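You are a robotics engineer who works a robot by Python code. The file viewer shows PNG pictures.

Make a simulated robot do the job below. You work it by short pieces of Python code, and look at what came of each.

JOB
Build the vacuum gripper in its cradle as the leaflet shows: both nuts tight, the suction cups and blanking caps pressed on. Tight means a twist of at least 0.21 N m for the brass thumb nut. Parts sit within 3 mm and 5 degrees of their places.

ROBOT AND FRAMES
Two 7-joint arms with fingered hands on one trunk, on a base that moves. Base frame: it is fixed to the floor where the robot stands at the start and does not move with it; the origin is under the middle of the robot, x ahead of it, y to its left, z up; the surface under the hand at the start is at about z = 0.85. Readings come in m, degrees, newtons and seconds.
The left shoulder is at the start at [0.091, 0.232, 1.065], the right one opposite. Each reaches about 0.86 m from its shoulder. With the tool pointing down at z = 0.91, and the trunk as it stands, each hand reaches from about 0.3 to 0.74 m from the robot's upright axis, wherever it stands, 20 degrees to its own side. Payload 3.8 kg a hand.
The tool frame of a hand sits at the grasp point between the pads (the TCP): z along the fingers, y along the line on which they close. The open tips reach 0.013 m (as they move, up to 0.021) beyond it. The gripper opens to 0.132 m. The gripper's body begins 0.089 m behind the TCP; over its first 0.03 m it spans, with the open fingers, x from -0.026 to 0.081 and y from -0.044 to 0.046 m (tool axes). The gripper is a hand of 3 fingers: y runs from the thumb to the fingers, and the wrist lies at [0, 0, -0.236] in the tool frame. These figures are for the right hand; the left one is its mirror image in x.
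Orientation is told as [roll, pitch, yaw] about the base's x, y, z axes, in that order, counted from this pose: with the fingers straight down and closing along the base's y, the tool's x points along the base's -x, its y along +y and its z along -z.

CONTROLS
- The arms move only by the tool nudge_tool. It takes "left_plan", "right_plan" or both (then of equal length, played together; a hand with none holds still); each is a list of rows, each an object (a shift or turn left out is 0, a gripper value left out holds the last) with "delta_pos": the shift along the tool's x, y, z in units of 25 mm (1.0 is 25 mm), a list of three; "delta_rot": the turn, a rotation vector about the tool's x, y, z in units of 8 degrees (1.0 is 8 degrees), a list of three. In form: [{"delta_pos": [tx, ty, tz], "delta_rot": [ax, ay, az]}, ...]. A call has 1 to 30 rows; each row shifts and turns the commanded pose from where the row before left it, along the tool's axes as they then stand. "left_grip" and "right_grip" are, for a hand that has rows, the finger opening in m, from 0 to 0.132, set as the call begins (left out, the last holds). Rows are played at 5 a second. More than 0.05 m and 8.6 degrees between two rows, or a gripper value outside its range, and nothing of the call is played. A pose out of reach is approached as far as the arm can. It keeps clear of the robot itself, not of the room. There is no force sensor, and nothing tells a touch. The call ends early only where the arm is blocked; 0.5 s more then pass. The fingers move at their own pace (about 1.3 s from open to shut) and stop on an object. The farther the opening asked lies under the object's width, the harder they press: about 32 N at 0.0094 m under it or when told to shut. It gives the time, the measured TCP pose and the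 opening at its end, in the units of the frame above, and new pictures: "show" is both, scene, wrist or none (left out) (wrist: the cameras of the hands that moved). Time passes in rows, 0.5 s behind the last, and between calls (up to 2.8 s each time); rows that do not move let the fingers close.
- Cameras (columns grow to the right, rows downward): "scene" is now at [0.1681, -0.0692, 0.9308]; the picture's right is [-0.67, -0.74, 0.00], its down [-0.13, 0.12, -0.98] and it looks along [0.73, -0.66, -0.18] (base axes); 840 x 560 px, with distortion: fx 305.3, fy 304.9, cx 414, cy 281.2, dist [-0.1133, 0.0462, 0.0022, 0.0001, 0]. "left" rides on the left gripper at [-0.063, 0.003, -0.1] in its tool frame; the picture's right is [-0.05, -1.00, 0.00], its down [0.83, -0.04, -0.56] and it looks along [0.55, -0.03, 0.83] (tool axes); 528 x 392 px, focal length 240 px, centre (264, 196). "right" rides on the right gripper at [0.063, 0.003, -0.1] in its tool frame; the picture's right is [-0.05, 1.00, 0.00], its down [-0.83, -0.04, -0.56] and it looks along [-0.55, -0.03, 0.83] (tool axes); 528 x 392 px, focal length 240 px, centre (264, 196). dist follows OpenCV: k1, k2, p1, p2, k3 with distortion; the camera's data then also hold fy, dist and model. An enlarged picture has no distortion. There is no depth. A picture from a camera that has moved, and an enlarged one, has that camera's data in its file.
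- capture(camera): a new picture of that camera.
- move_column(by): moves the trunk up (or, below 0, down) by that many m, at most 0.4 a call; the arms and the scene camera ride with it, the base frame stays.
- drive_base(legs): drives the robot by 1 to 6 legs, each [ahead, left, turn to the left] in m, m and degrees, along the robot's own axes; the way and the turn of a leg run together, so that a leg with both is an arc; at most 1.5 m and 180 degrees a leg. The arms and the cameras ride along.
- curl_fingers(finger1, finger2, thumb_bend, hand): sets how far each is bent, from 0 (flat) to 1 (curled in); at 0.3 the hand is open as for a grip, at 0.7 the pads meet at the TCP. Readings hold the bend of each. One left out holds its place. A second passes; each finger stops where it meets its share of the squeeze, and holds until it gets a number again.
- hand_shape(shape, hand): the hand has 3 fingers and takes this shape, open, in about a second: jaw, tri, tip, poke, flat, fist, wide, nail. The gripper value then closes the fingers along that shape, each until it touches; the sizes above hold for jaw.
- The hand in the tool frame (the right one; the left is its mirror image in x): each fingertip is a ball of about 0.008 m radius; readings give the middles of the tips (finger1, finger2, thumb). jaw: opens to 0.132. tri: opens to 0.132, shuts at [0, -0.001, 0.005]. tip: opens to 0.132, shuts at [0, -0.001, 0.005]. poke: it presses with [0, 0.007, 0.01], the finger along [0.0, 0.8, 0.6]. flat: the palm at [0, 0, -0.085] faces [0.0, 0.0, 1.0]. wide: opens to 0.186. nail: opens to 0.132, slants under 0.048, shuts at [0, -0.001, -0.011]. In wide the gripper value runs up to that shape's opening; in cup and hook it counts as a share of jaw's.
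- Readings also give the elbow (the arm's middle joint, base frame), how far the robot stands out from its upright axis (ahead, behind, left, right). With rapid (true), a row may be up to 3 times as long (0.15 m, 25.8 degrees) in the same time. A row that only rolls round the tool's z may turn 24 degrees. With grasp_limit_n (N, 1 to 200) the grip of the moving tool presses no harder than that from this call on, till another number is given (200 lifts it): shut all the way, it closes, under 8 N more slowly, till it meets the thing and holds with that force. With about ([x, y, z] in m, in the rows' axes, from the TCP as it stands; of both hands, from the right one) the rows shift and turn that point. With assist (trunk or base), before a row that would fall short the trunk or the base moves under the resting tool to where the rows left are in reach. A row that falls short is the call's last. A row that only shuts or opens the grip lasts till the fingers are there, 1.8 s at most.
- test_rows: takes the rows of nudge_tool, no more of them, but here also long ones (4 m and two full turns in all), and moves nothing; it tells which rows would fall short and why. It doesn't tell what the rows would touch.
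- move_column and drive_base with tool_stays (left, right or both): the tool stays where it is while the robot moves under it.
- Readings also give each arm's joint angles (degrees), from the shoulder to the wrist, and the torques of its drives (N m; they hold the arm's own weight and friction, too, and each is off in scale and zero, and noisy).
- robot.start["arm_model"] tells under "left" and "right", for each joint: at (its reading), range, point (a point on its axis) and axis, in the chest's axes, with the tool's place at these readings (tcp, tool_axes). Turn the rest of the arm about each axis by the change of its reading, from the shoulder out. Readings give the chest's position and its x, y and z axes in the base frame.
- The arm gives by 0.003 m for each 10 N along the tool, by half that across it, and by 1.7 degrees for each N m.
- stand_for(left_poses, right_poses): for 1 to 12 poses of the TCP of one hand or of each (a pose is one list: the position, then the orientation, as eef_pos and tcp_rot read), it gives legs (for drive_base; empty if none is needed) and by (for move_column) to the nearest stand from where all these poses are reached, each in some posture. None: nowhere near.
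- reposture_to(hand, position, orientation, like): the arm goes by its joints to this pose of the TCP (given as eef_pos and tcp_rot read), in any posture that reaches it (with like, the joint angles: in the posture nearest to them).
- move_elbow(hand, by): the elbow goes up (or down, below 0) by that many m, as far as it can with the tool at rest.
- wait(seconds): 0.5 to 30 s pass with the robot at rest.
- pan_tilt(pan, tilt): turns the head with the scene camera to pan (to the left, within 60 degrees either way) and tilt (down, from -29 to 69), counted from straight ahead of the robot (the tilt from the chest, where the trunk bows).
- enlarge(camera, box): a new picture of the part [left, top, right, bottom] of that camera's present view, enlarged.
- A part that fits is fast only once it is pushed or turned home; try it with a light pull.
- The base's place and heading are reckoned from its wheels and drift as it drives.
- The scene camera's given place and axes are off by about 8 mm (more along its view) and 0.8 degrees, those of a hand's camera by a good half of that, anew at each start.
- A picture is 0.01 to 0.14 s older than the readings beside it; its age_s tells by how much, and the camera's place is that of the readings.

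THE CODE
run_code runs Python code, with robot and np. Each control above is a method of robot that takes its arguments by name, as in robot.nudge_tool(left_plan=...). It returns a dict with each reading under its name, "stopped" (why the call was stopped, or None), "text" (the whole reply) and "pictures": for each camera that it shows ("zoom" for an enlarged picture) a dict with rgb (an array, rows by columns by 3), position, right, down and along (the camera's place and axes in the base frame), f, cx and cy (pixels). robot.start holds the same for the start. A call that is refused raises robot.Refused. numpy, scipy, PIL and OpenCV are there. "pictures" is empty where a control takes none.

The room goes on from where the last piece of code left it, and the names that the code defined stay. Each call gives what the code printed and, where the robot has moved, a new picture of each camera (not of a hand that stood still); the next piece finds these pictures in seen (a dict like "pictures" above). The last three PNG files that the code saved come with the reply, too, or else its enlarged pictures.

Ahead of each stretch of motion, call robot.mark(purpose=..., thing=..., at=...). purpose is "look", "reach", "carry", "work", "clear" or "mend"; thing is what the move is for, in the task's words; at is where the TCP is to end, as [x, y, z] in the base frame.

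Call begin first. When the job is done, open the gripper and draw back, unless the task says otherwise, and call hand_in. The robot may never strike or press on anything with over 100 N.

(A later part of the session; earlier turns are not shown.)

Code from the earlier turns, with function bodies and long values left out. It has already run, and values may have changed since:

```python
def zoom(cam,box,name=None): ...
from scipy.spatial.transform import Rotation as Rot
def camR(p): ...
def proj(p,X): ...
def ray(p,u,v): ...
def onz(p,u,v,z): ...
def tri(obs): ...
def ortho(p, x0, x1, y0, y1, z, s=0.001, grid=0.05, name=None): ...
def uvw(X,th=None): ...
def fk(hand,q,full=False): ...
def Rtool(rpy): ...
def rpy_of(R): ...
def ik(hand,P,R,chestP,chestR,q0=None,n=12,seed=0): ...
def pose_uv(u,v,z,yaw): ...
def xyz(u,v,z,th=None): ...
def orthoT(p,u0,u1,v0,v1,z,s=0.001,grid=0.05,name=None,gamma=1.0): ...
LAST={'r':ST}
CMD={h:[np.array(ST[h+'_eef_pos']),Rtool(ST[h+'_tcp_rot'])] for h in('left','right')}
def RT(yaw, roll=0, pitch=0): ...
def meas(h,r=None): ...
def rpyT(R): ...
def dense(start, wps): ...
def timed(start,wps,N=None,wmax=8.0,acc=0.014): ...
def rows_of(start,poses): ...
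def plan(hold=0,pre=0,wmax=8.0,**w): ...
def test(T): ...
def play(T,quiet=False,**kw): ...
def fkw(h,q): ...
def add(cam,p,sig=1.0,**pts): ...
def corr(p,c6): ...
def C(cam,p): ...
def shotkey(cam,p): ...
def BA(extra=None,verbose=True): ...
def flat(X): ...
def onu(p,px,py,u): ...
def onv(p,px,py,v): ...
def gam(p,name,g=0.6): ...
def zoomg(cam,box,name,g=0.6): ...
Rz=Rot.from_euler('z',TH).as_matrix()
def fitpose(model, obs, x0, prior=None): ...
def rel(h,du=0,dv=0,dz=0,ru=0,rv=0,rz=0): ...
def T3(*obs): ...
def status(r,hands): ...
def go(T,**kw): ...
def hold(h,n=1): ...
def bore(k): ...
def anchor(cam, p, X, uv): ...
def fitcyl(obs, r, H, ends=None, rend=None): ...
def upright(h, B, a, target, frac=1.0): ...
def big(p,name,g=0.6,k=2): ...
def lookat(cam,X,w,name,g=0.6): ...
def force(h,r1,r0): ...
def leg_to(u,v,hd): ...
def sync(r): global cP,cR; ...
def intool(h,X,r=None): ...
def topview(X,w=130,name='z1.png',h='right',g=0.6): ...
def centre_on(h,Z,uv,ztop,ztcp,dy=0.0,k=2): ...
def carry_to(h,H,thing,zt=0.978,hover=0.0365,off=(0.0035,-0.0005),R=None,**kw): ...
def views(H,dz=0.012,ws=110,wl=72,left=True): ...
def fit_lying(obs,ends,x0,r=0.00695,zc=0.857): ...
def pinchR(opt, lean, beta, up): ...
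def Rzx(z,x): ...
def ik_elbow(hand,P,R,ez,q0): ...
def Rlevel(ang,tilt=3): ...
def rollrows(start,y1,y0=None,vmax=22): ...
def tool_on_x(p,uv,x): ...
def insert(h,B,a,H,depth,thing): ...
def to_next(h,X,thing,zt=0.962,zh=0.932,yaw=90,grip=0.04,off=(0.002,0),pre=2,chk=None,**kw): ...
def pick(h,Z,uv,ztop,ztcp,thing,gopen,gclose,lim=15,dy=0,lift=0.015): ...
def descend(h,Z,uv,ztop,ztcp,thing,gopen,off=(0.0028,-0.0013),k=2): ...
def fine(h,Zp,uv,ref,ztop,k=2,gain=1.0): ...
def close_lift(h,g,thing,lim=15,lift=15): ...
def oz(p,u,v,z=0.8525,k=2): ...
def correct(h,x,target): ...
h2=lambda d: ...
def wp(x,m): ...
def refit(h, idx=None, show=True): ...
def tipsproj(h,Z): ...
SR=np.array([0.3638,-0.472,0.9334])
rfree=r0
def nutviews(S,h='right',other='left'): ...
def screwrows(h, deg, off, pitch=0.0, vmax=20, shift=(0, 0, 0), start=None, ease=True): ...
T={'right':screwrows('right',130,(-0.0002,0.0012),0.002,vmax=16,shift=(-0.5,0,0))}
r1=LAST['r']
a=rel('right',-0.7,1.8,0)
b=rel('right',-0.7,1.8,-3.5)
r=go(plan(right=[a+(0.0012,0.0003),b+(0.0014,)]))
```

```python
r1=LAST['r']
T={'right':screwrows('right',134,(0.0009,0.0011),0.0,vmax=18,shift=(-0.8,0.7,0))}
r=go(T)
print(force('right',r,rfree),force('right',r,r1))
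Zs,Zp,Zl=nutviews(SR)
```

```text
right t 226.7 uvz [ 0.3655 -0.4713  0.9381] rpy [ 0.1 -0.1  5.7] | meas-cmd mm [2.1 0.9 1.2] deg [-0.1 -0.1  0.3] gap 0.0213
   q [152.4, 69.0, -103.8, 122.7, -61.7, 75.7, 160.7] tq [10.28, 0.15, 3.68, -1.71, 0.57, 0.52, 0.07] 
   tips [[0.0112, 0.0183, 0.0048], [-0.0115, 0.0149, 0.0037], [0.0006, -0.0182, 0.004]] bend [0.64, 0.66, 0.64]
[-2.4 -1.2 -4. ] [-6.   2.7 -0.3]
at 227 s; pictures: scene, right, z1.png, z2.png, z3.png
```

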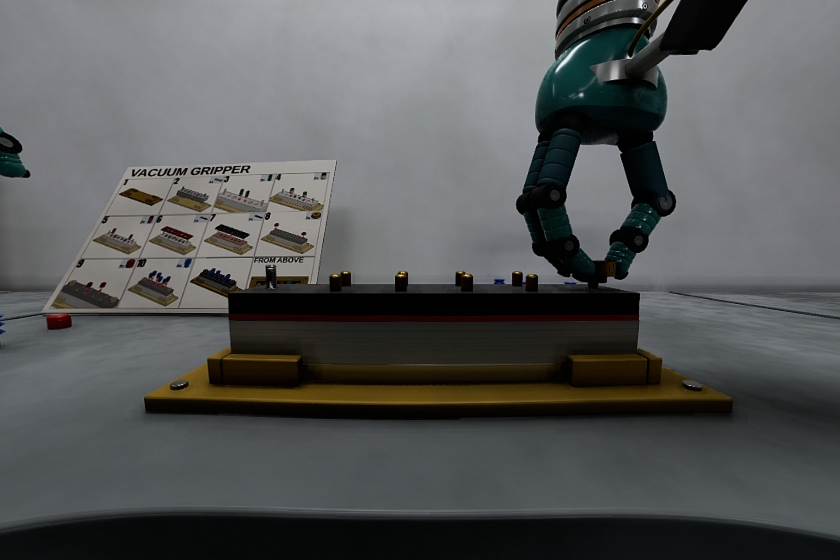

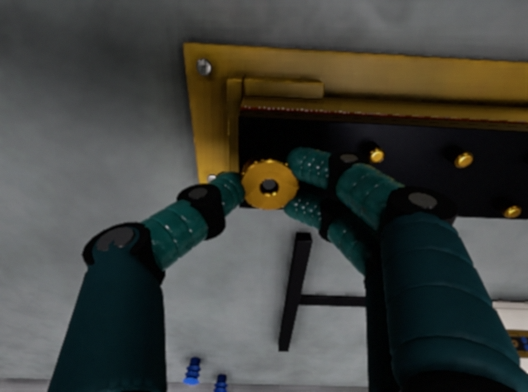

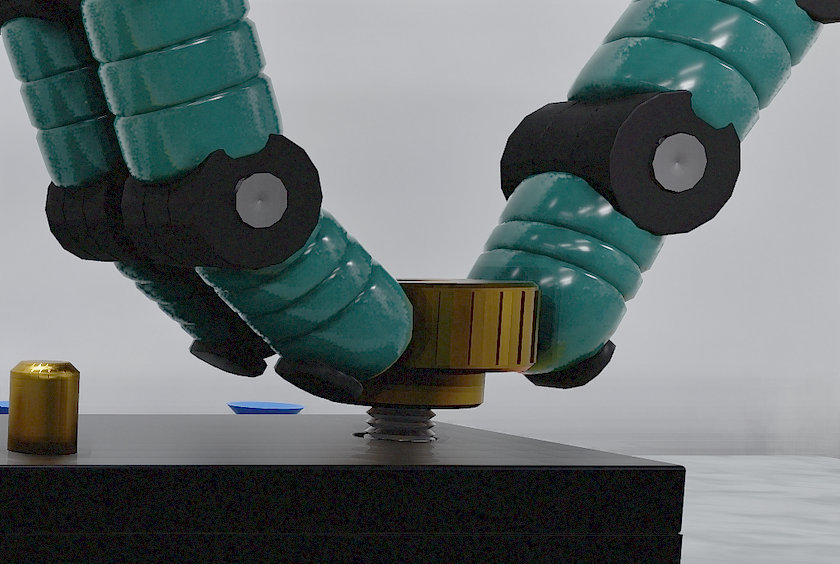

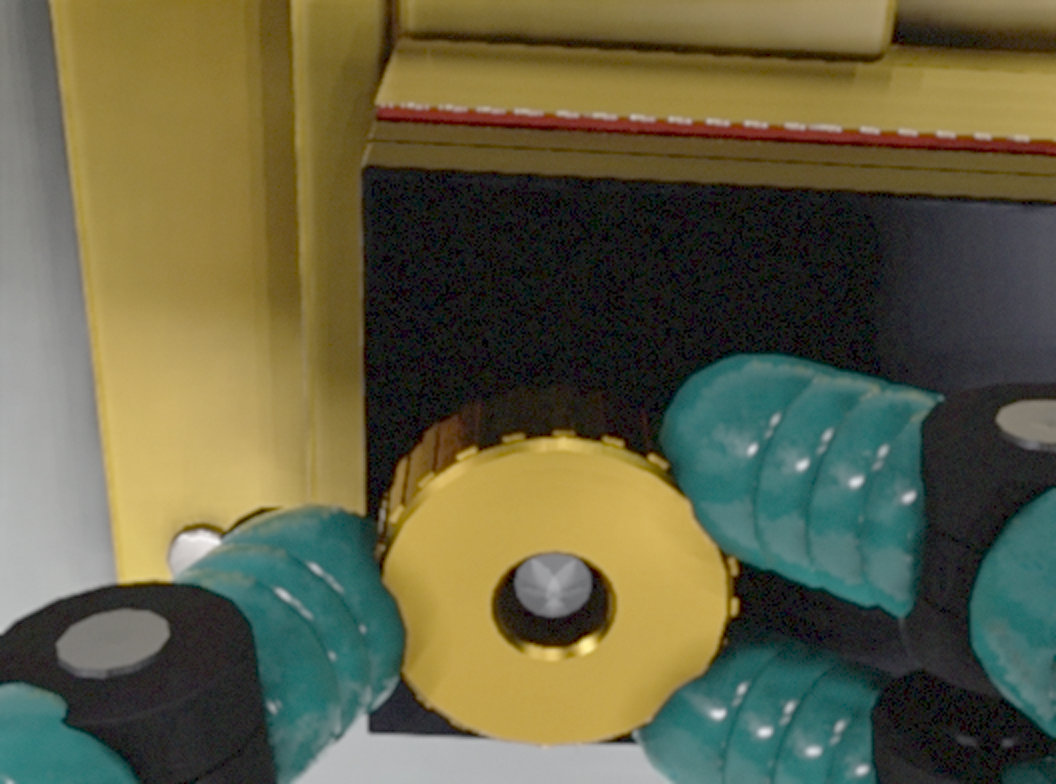

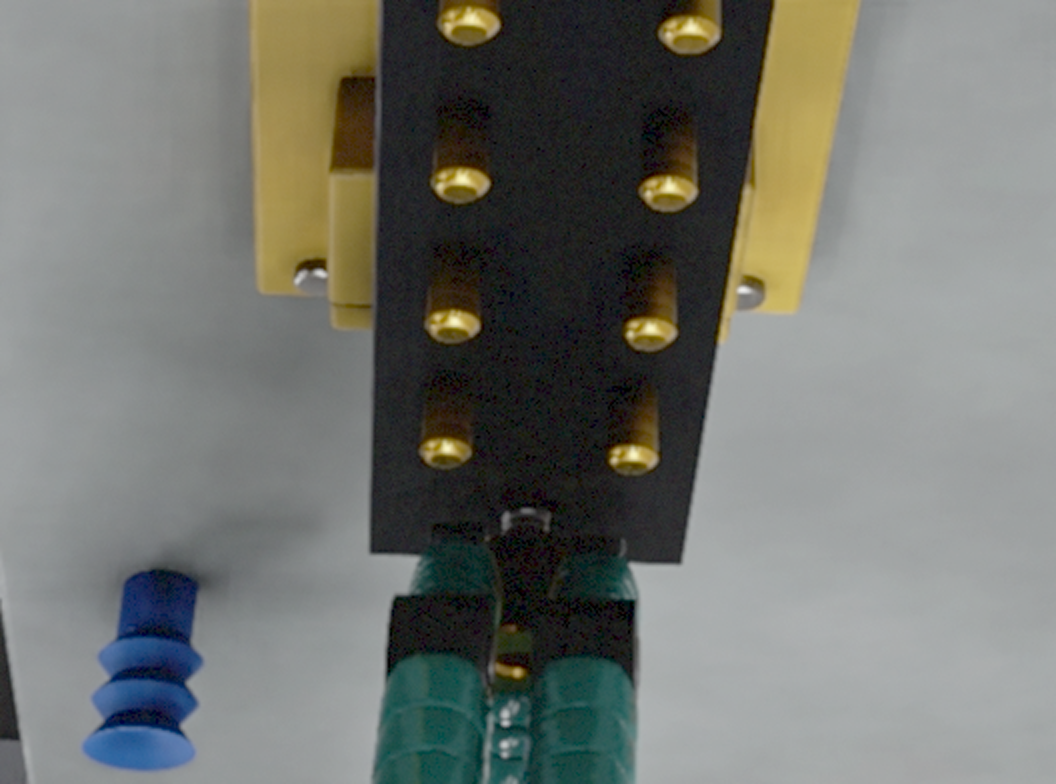

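```python
NUT={'right':dict(S=np.array([0.3626,-0.4712]),d=np.array([0.0015,0.0009,0]))}
def nutpose(h,yaw,z):
    R=RT(yaw); return xyz(*NUT[h]['S'],z)-R@NUT[h]['d'],R
def stroke(h,y0,y1,z0,z1,vmax=22,pre=1):
    for N in range(1,40):
        k=np.arange(1,N+1)/N; ss=(1-np.cos(np.pi*k))/2*0.25+0.75*k
        ss=np.cumsum(np.minimum(1,np.minimum(np.arange(1,N+1),np.arange(N,0,-1))/2.5)); ss/=ss[-1]
        if (np.diff(np.r_[0,ss])*abs(y1-y0)).max()<=vmax: break
    P0=CMD[h][0]-nutpose(h,y0,z0)[0]; Q0=Rot.from_matrix(CMD[h][1]@RT(y0).T).as_rotvec()
    rows=[]
    for s in ss:
        P,R=nutpose(h,y0+(y1-y0)*s,z0+(z1-z0)*s); f=max(0,1-3*s)
        rows.append((P+P0*f,Rot.from_rotvec(Q0*f).as_matrix()@R))
    return {h:[tuple(CMD[h])]*pre+rows}
y0=rpyT(CMD['right'][1])[2]; z0=CMD['right'][0][2]; print(y0,z0)
robot.mark(purpose='work',thing='thumb nut',at=list(nutpose('right',330,0.937)[0]))
T=stroke('right',y0,330,z0,0.9370); print(len(T['right']))
r=go(T,right_grip=0.037); rfree=r
Zs,Zp,Zl=nutviews(SR)
```

```text
5.999999999999976 0.9368549285152349
18
right t 231.5 uvz [ 0.364  -0.4713  0.9371] rpy [  0.    0.2 -30. ] | meas-cmd mm [0.6 1.4 0.1] deg [-0.   0.2  0. ] gap 0.037
   q [121.7, 67.0, -65.9, 122.6, -71.1, 95.8, -154.7] tq [12.29, 2.38, 5.23, -2.01, 0.06, 0.13, 0.06] 
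   tips [[0.012, 0.026, 0.0049], [-0.0117, 0.0269, 0.0044], [-0.0005, -0.0271, 0.0047]] bend [0.59, 0.59, 0.59]
at 232 s; pictures: scene, right, z1.png, z2.png, z3.png
```

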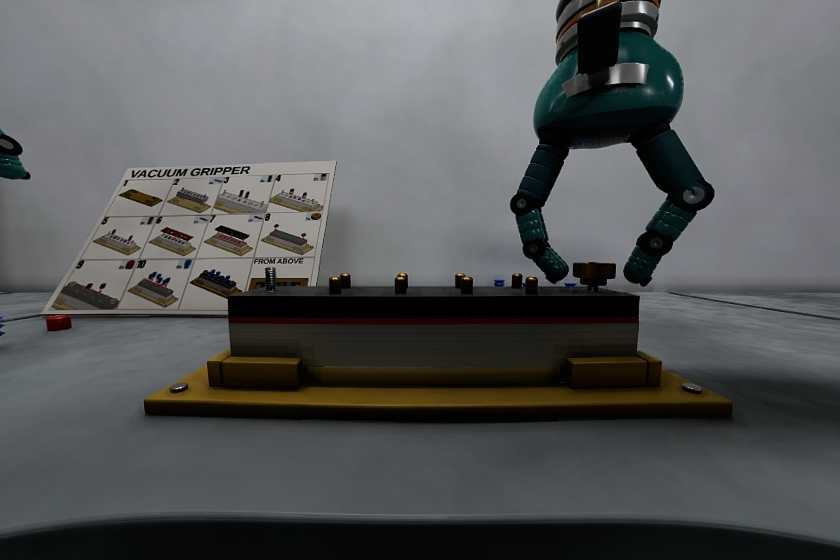

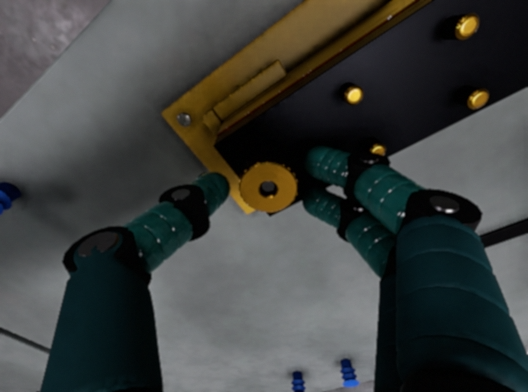

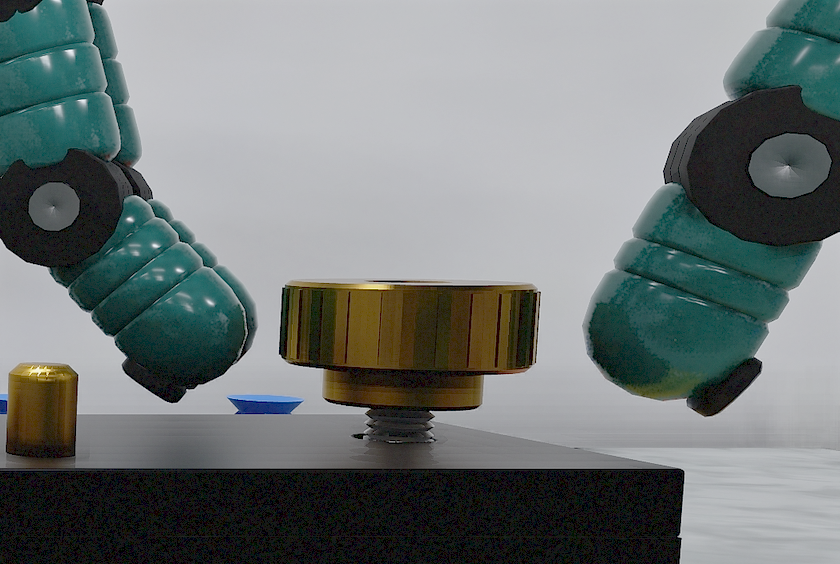

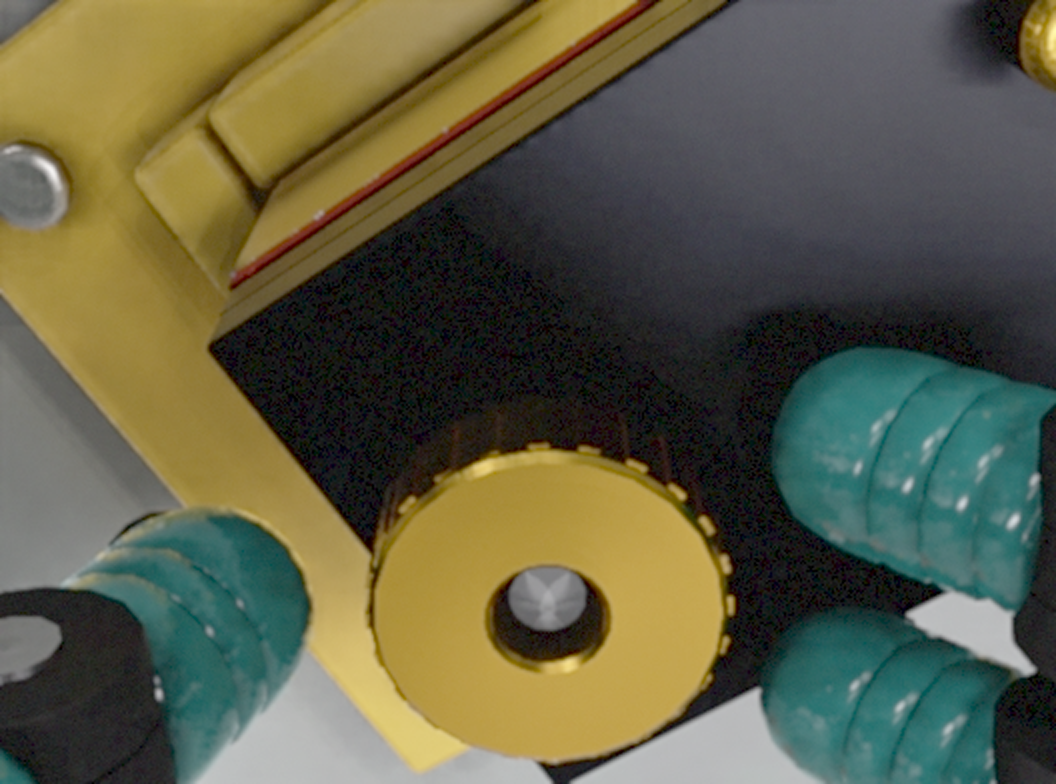

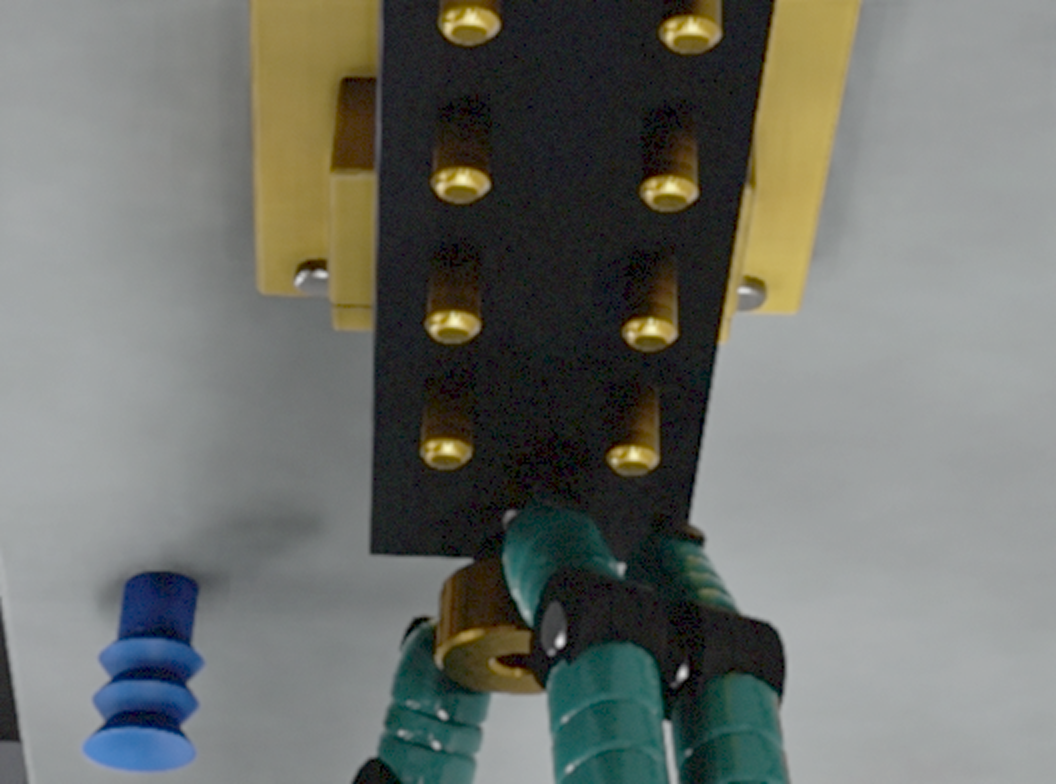

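```python
T=stroke('right',330,4,0.9370,0.9354,vmax=21); print(len(T['right']))
robot.mark(purpose='work',thing='thumb nut',at=list(T['right'][-1][0]))
r=go(T,right_grip=0.014,grasp_limit_n=22)
print(force('right',r,rfree))
Zs,Zp,Zl=nutviews(SR,other=None)
```

```text
19
right t 236.6 uvz [ 0.3638 -0.4725  0.9349] rpy [0.2 0.2 3.7] | meas-cmd mm [-0.3 -0.5 -0.5] deg [-0.2  0.2  0.3] gap 0.0226
   q [152.0, 68.9, -104.0, 122.7, -61.8, 75.3, 162.6] tq [11.06, 0.13, 4.5, -2.45, 0.12, -0.12, 0.08] 
   tips [[0.0117, 0.0185, 0.0039], [-0.0115, 0.0162, 0.0042], [0.0011, -0.0194, 0.0033]] bend [0.64, 0.66, 0.63]
[ 0.5  1.4 -3.8]
at 237 s; pictures: scene, right, z1.png, z2.png
```

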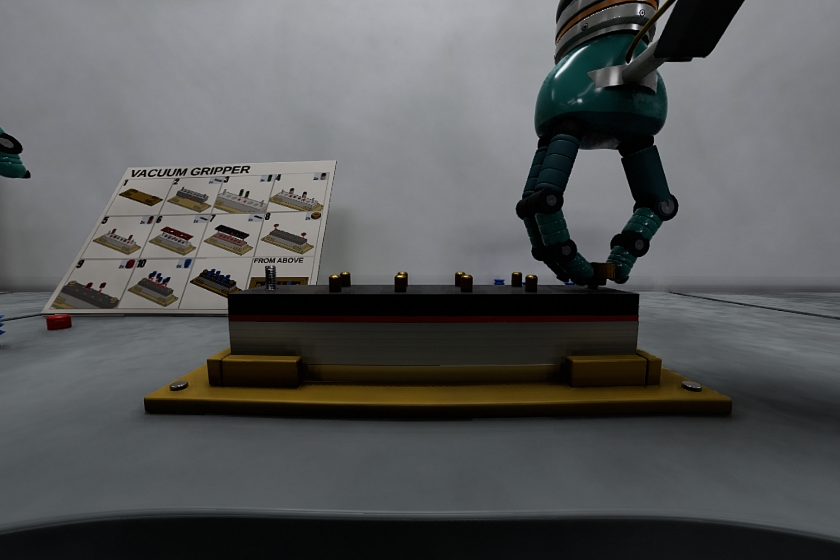

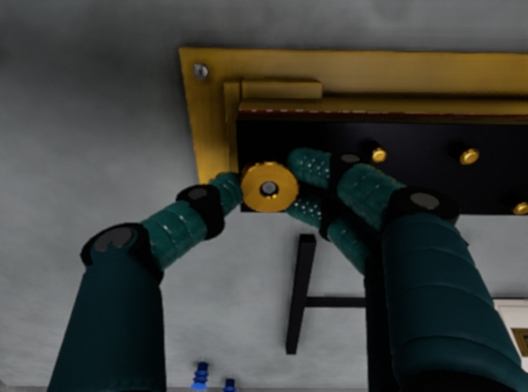

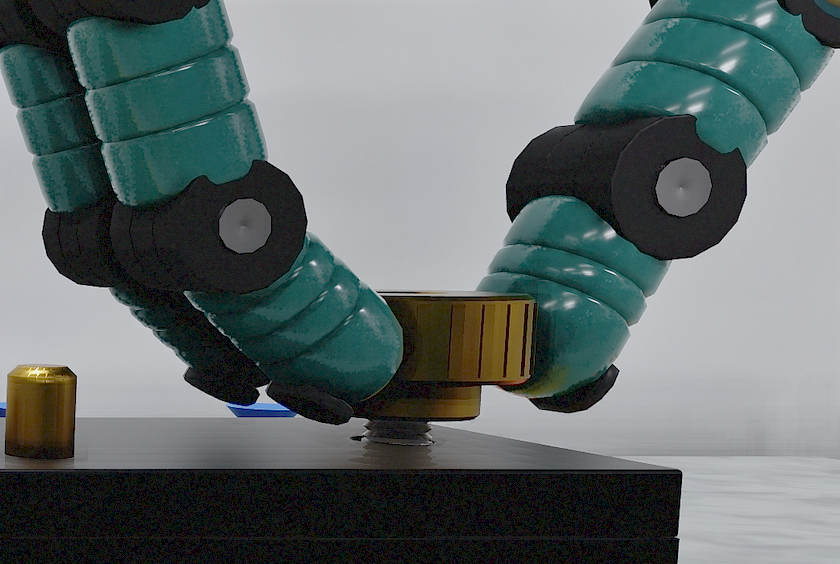

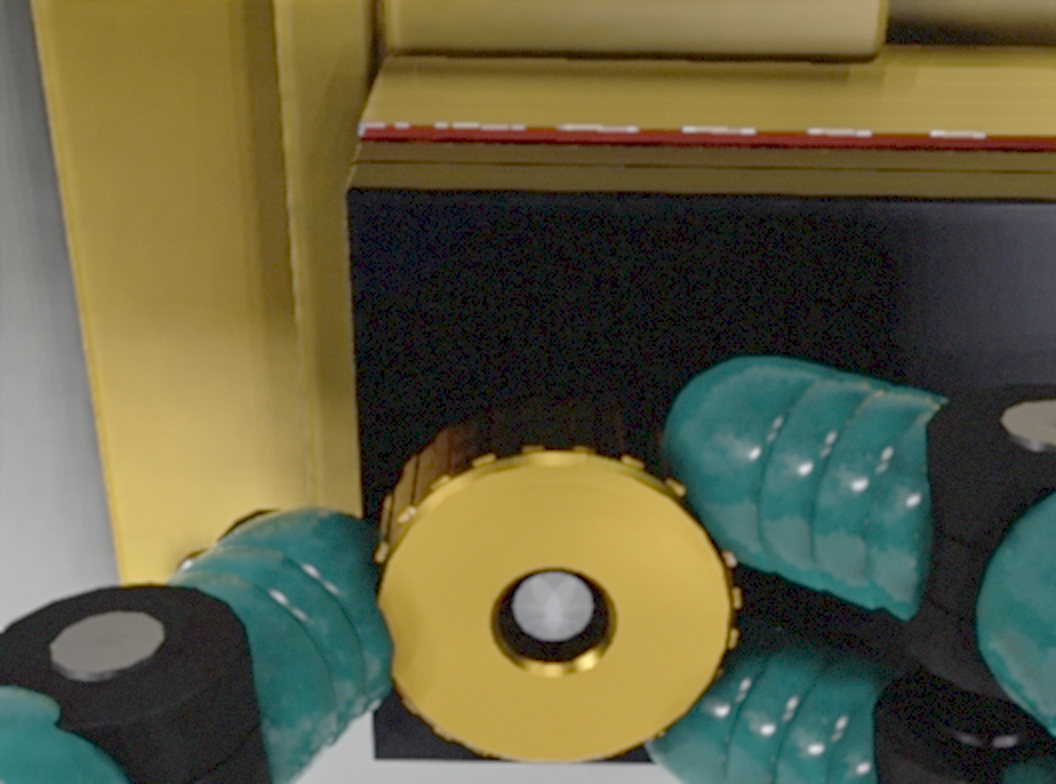

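```python
As=C('scene',Zs)
print(onu(As,430,470,0.3358),onu(As,430,421,0.3565),onu(As,450,386,0.351),onu(As,450,298,0.352))
T=stroke('right',4,338,0.9354,0.9358,vmax=23); print(len(T['right']))
robot.mark(purpose='work',thing='thumb nut',at=list(T['right'][-1][0]))
r=go(T,right_grip=0.036); rfree=r
T=stroke('right',338,2,0.9358,0.9346,vmax=22)
r=go(T,right_grip=0.014,grasp_limit_n=22)
print(force('right',r,rfree))
Zs,Zp,Zl=nutviews(SR,other=None)
```

```text
[ 0.3358 -0.4591  0.9165] [ 0.3565 -0.4716  0.9199] [ 0.351  -0.4704  0.9248] [ 0.352  -0.4704  0.9356]
18
right t 241.5 uvz [ 0.3646 -0.4738  0.9344] rpy [  0.   -0.2 -21.9] | meas-cmd mm [ 0.9 -1.2 -1.4] deg [-0.  -0.2 -0.1] gap 0.0353
   q [120.9, 66.8, -65.8, 122.8, -71.9, 95.8, -162.7] tq [12.03, 3.19, 5.48, -1.46, -0.02, 0.01, 0.03] 
   tips [[0.0123, 0.0261, 0.006], [-0.0119, 0.0251, 0.0053], [0.0002, -0.0268, 0.0051]] bend [0.59, 0.59, 0.6]
right t 246.2 uvz [ 0.3646 -0.4721  0.9333] rpy [ 0.2 -0.3  1.6] | meas-cmd mm [ 0.5 -0.1 -1.3] deg [-0.2 -0.3  0.4] gap 0.0194
   q [151.6, 69.1, -103.6, 123.1, -62.5, 75.2, 165.1] tq [11.09, 1.11, 4.61, -2.49, -0.11, 0.63, 0.02] 
   tips [[0.0121, 0.0181, 0.0057], [-0.0132, 0.0152, 0.0052], [0.0001, -0.0188, 0.0037]] bend [0.64, 0.66, 0.63]
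[ 0.6 -2.1 -1.2]
at 246 s; pictures: scene, right, z1.png, z2.png
```

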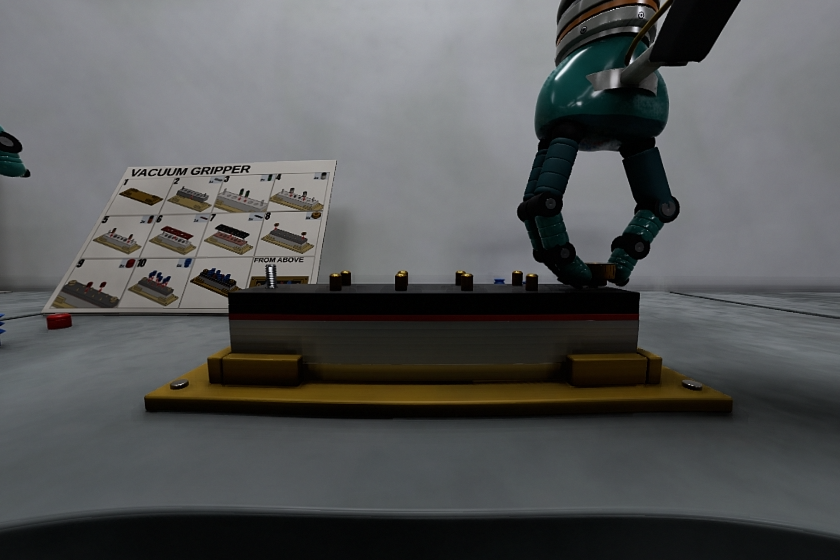

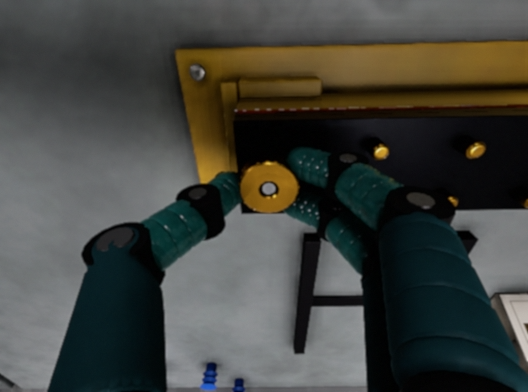

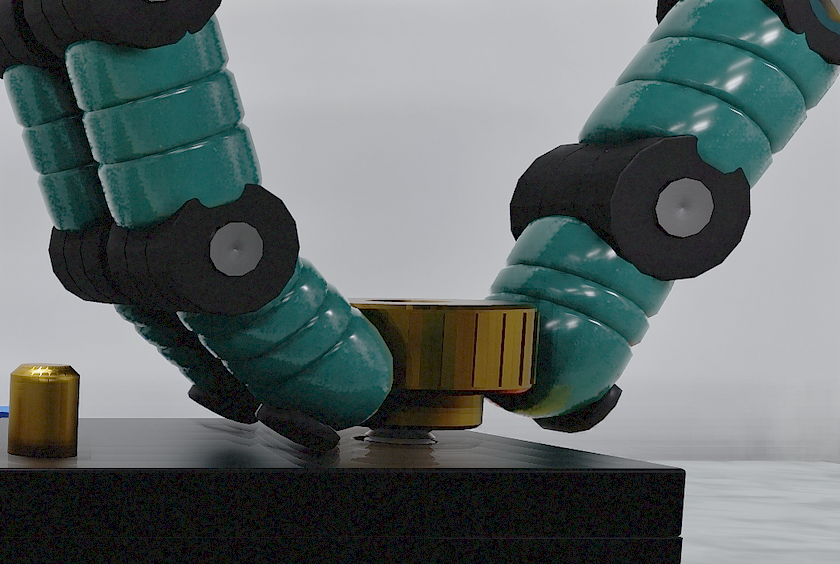

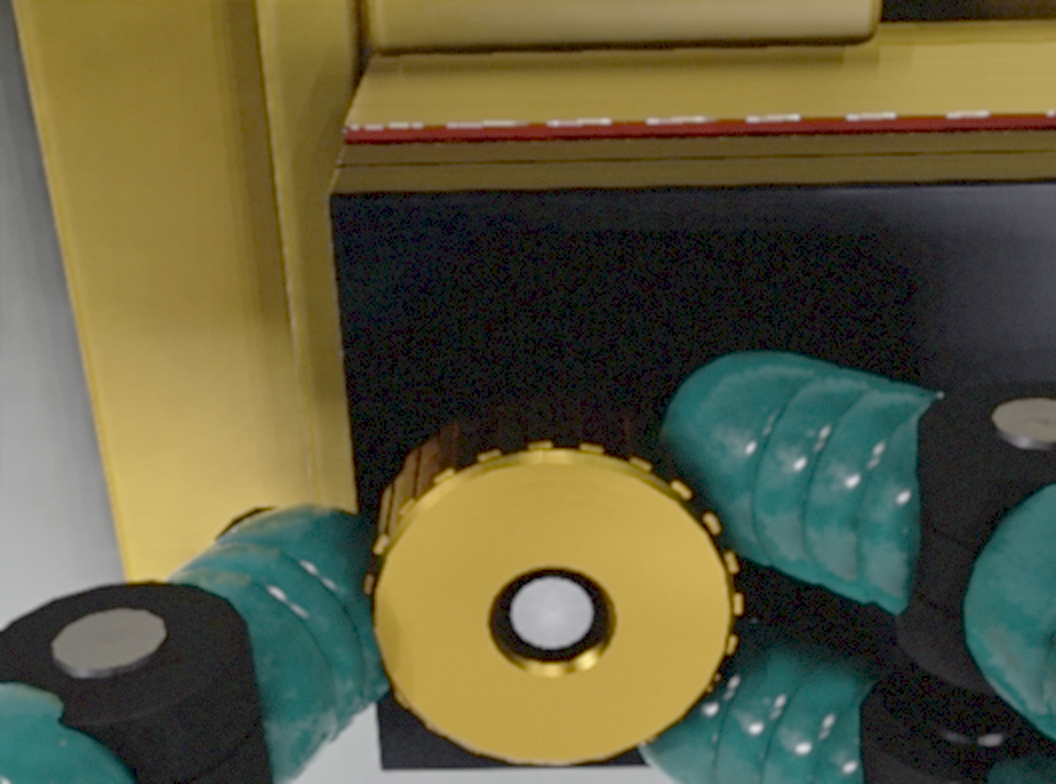

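```python
As=C('scene',Zs)
print(onu(As,430,468.5,0.3358),onu(As,430,430,0.3565),onu(As,450,394,0.351),onu(As,450,308,0.352),'nail',onu(As,322,454,0.353))
T=stroke('right',2,340,0.9346,0.9366,vmax=23); print(len(T['right']))
robot.mark(purpose='work',thing='thumb nut',at=list(T['right'][-1][0]))
r=go(T,right_grip=0.036); rfree=r
T=stroke('right',340,2,0.9366,0.9358,vmax=22)
r=go(T,right_grip=0.014,grasp_limit_n=22)
print(force('right',r,rfree))
Zs,Zp,Zl=nutviews(SR,other=None)
```

```text
[ 0.3358 -0.4587  0.9166] [ 0.3565 -0.4713  0.9187] [ 0.351  -0.4701  0.9238] [ 0.352  -0.4701  0.9343] nail [ 0.353  -0.4559  0.9161]
18
right t 251.1 uvz [ 0.3646 -0.4728  0.936 ] rpy [  0.    0.  -19.9] | meas-cmd mm [ 0.9 -0.2 -0.6] deg [ 0.   0.  -0.1] gap 0.0366
   q [121.2, 67.0, -65.1, 122.7, -71.4, 96.4, -164.6] tq [11.75, 2.73, 5.14, -1.57, -0.06, 0.0, 0.07] 
   tips [[0.0121, 0.0258, 0.0045], [-0.0115, 0.0258, 0.005], [-0.0001, -0.027, 0.0036]] bend [0.59, 0.59, 0.59]
right t 255.8 uvz [ 0.3655 -0.4729  0.9332] rpy [0.3 0.2 1.6] | meas-cmd mm [ 1.4 -0.8 -2.6] deg [-0.3  0.2  0.4] gap 0.0203
   q [151.5, 68.9, -104.0, 122.9, -62.4, 75.1, 164.7] tq [11.54, 0.18, 5.55, -3.02, 0.11, -0.1, 0.03] 
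   tips [[0.0117, 0.0192, 0.0051], [-0.0124, 0.0153, 0.0039], [-0.0007, -0.0176, 0.0031]] bend [0.64, 0.66, 0.64]
[0.3 1.1 0.7]
at 256 s; pictures: scene, z1.png, z2.png
```

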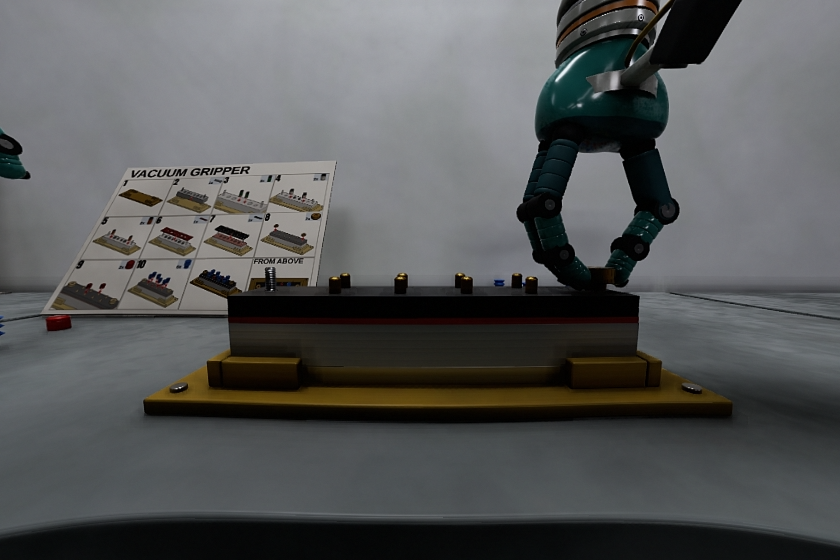

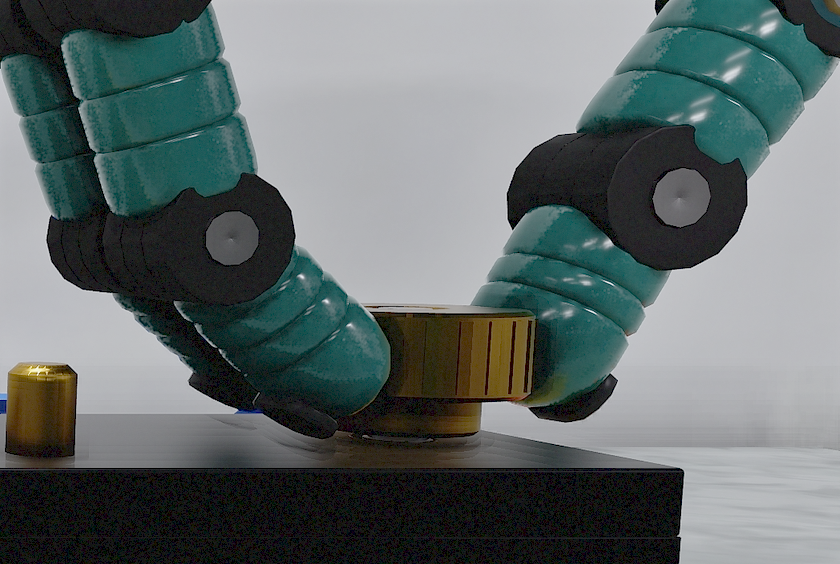

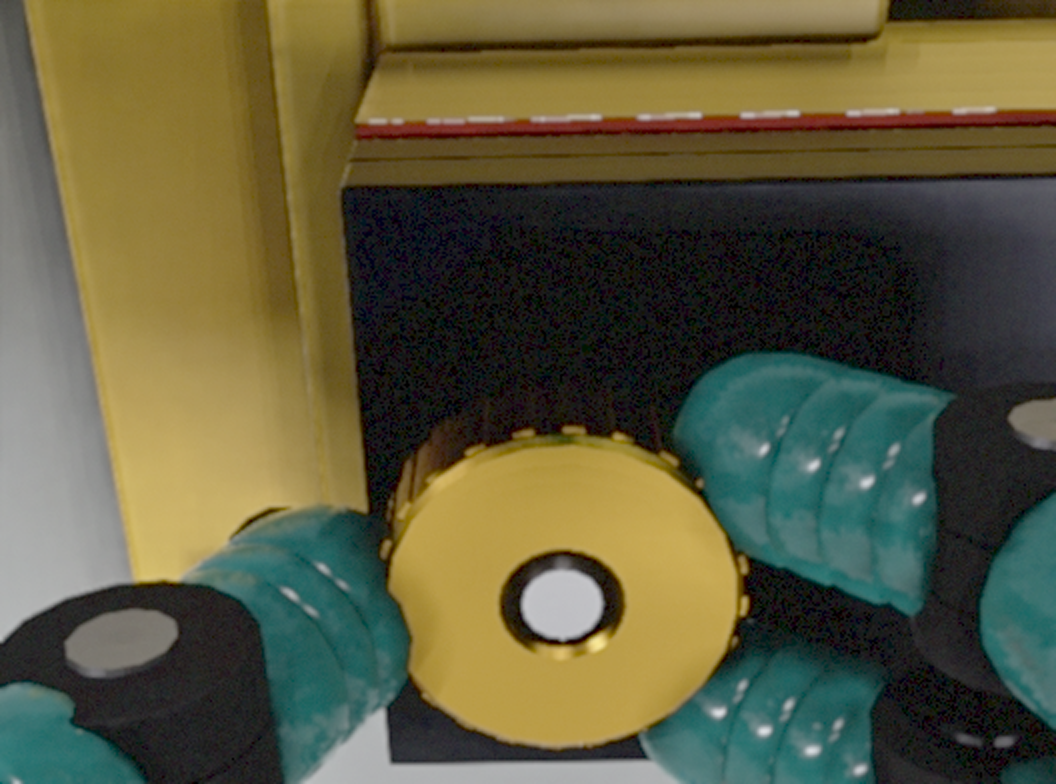

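```python
As=C('scene',Zs)
print(onu(As,430,468,0.3358),onu(As,430,438,0.3565),onu(As,450,403,0.351),onu(As,450,317,0.352))
T=stroke('right',2,340,0.9358,0.9362,vmax=23)
robot.mark(purpose='work',thing='thumb nut',at=list(T['right'][-1][0]))
r=go(T,right_grip=0.036); rfree=r
T=stroke('right',340,130,0.9362,0.9357,vmax=22)
r=go(T,right_grip=0.013,grasp_limit_n=26)
print(force('right',r,rfree))
Zs,Zp,Zl=nutviews(SR,other=None)
```

```text
[ 0.3358 -0.4589  0.9167] [ 0.3565 -0.4716  0.9175] [ 0.351  -0.4703  0.9225] [ 0.352  -0.4703  0.933 ]
right t 260.6 uvz [ 0.3648 -0.4728  0.9351] rpy [ -0.2  -0.1 -19.8] | meas-cmd mm [ 1.1 -0.3 -1.1] deg [ 0.2 -0.1 -0.2] gap 0.0346
   q [120.4, 66.6, -64.9, 122.8, -72.0, 96.6, -164.4] tq [12.04, 2.5, 5.47, -1.91, 0.12, 0.18, 0.02] 
   tips [[0.0124, 0.0257, 0.006], [-0.0126, 0.0248, 0.0061], [0.0006, -0.0272, 0.0043]] bend [0.59, 0.59, 0.59]
right t 264.3 uvz [ 0.3633 -0.4686  0.9331] rpy [ -0.1  -0.3 129.8] | meas-cmd mm [ 0.9  0.9 -2.6] deg [ 0.1 -0.3  0.2] gap 0.0197
   q [138.6, 69.4, -87.1, 123.2, -66.5, 83.6, 41.7] tq [12.55, 2.48, 4.96, -2.45, -0.04, 0.81, 0.12] 
   tips [[0.0111, 0.0179, 0.0048], [-0.011, 0.0147, 0.0046], [0.0009, -0.0182, 0.0032]] bend [0.64, 0.66, 0.64]
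[ 0.5 -2.6  0.9]
at 264 s; pictures: scene, right, z1.png, z2.png
```

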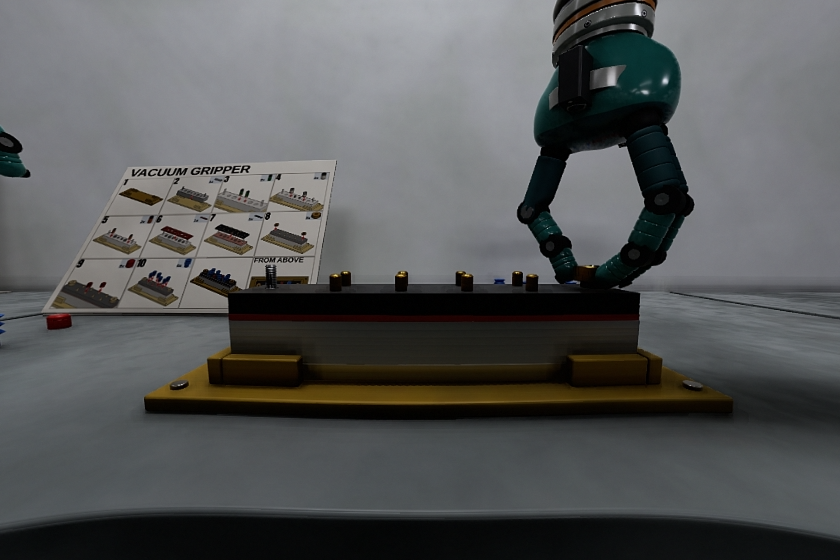

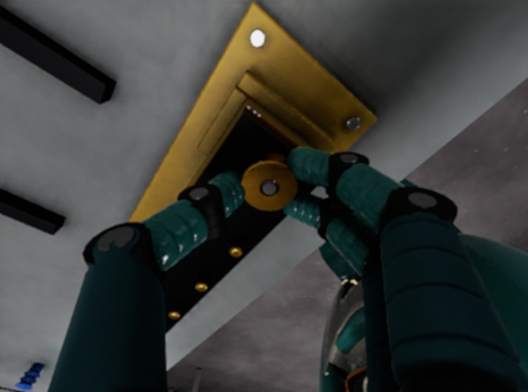

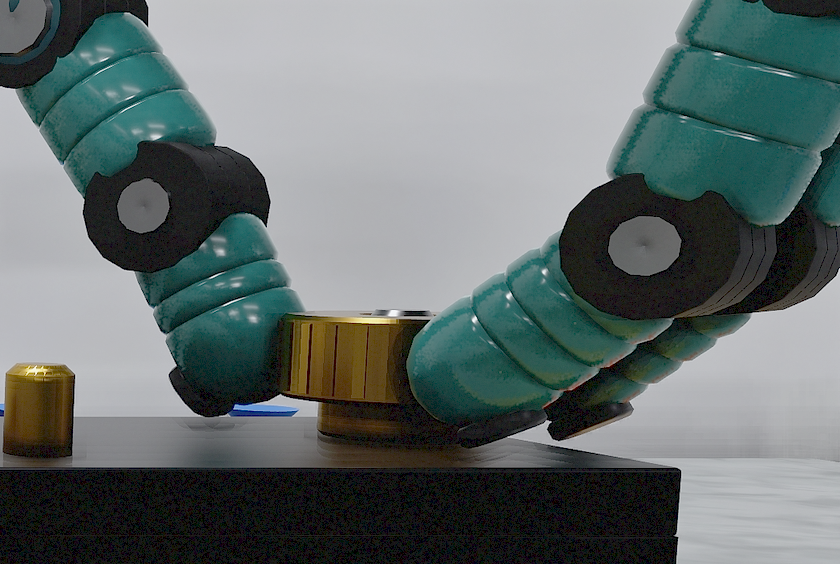

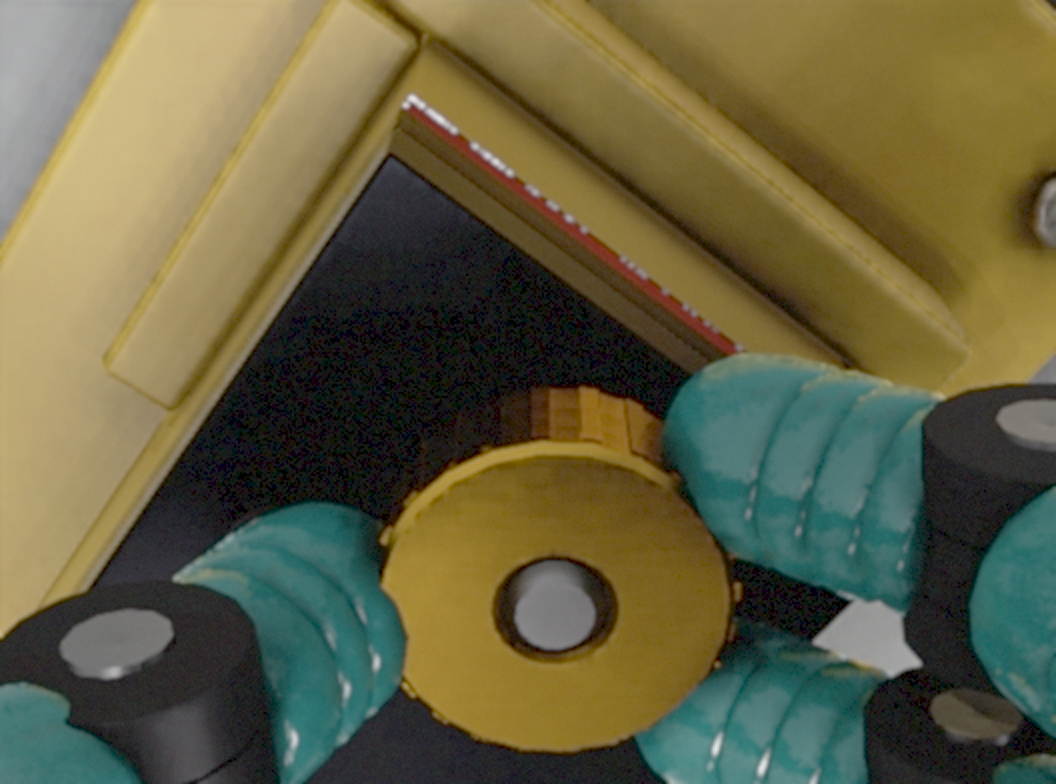

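```python
def tighten(h,y,z,step=20,ymin=2,goal=0.42,sgn=1,base=0.05):
    while y-3>ymin:
        y1=max(ymin,y-step)
        r=go(stroke(h,y,y1,z,z,vmax=12,pre=0),quiet=True); y=y1
        tq=sgn*r[h+'_joint torques'][6]-base
        P,R=meas(h); print('yaw',y,'meas',rpyT(R).round(1),'tq',round(tq,2),r[h+'_joint torques'],r[h+'_fingertips'],r['stopped'])
        if r['stopped'] or tq>=goal: break
        if tq>0.15: step=8
    return y
robot.mark(purpose='work',thing='thumb nut',at=list(CMD['right'][0]))
yR=tighten('right',130,0.9357,step=20,ymin=50)
Zs,Zp,Zl=nutviews(SR,other=None)
```

```text
yaw 110 meas [  0.2   0.  109.9] tq -0.02 [12.59, 2.51, 5.4, -2.28, 0.09, 0.81, 0.03] [[0.0111, 0.0179, 0.0048], [-0.011, 0.0147, 0.0046], [0.0009, -0.0182, 0.0032]] None
yaw 90 meas [ 0.2  0.  90.1] tq 0.05 [12.78, 0.9, 5.15, -2.09, 0.63, 0.58, 0.1] [[0.0111, 0.0179, 0.0048], [-0.011, 0.0147, 0.0046], [0.0009, -0.0182, 0.0032]] None
yaw 70 meas [ 0.1  0.1 70.1] tq 0.02 [12.77, 1.96, 4.91, -2.23, 0.55, 0.81, 0.07] [[0.0111, 0.0179, 0.0048], [-0.011, 0.0147, 0.0046], [0.0009, -0.0182, 0.0032]] None
yaw 50 meas [ 0.   0.  49.8] tq 0.03 [12.6, 0.51, 5.25, -2.1, 0.9, 0.34, 0.08] [[0.0111, 0.0179, 0.0048], [-0.0124, 0.0148, 0.0029], [0.0009, -0.0182, 0.0032]] None
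at 267 s; pictures: scene, right, z1.png, z2.png
```

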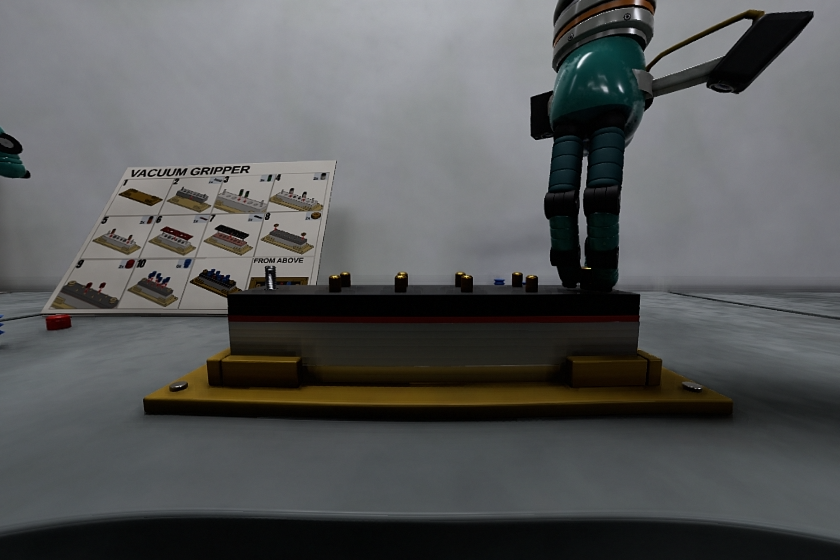

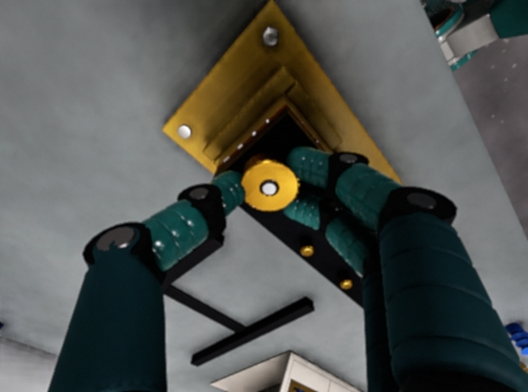

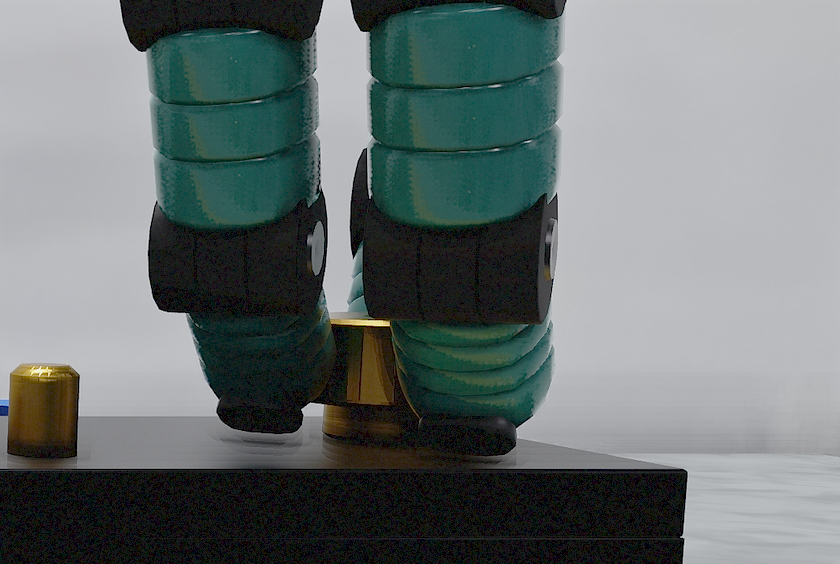

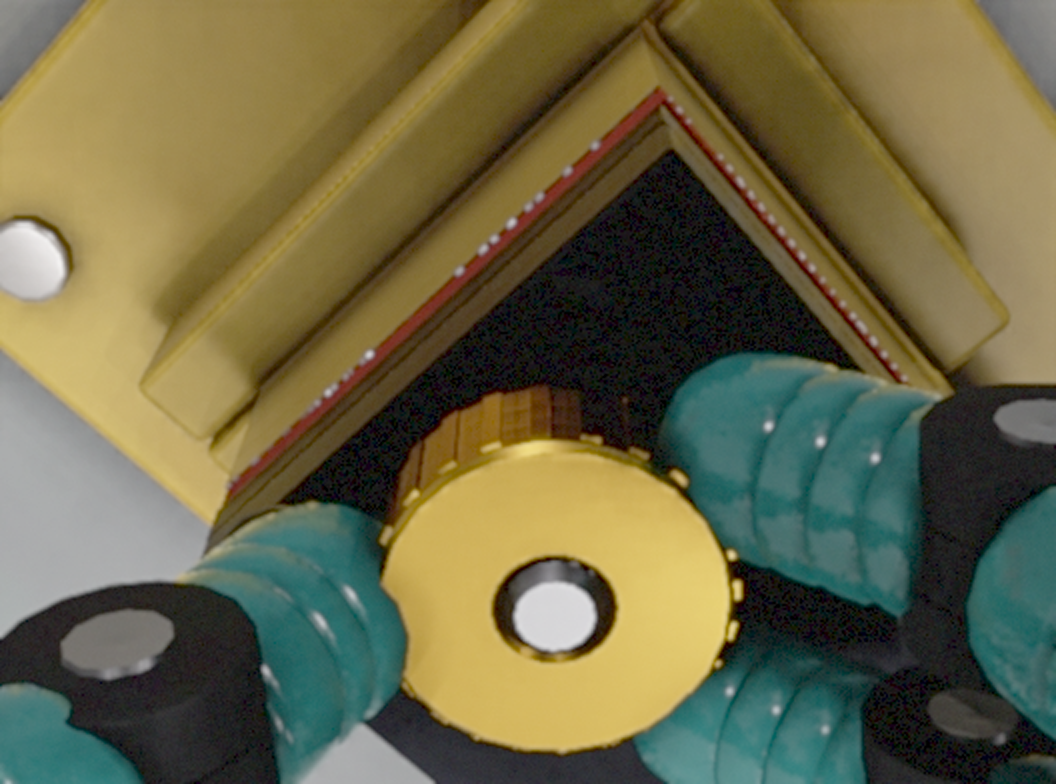

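```python
yR=tighten('right',50,0.9357,step=25,ymin=0)
Zs,Zp,Zl=nutviews(SR,other=None)
```

```text
yaw 25 meas [ 0.2  0.  24.9] tq 0.03 [12.63, 0.74, 5.59, -2.17, 0.75, 0.05, 0.08] [[0.0111, 0.0179, 0.0048], [-0.0115, 0.0146, 0.0053], [0.0009, -0.0182, 0.0032]] None
yaw 0 meas [ 0.2 -0.1 -0.4] tq 0.08 [11.89, -0.58, 5.4, -1.12, 1.2, -0.37, 0.13] [[0.0124, 0.0158, 0.0046], [-0.0122, 0.0082, 0.003], [-0.0008, -0.0132, 0.0026]] None
at 270 s; pictures: scene, right, z1.png, z2.png
```

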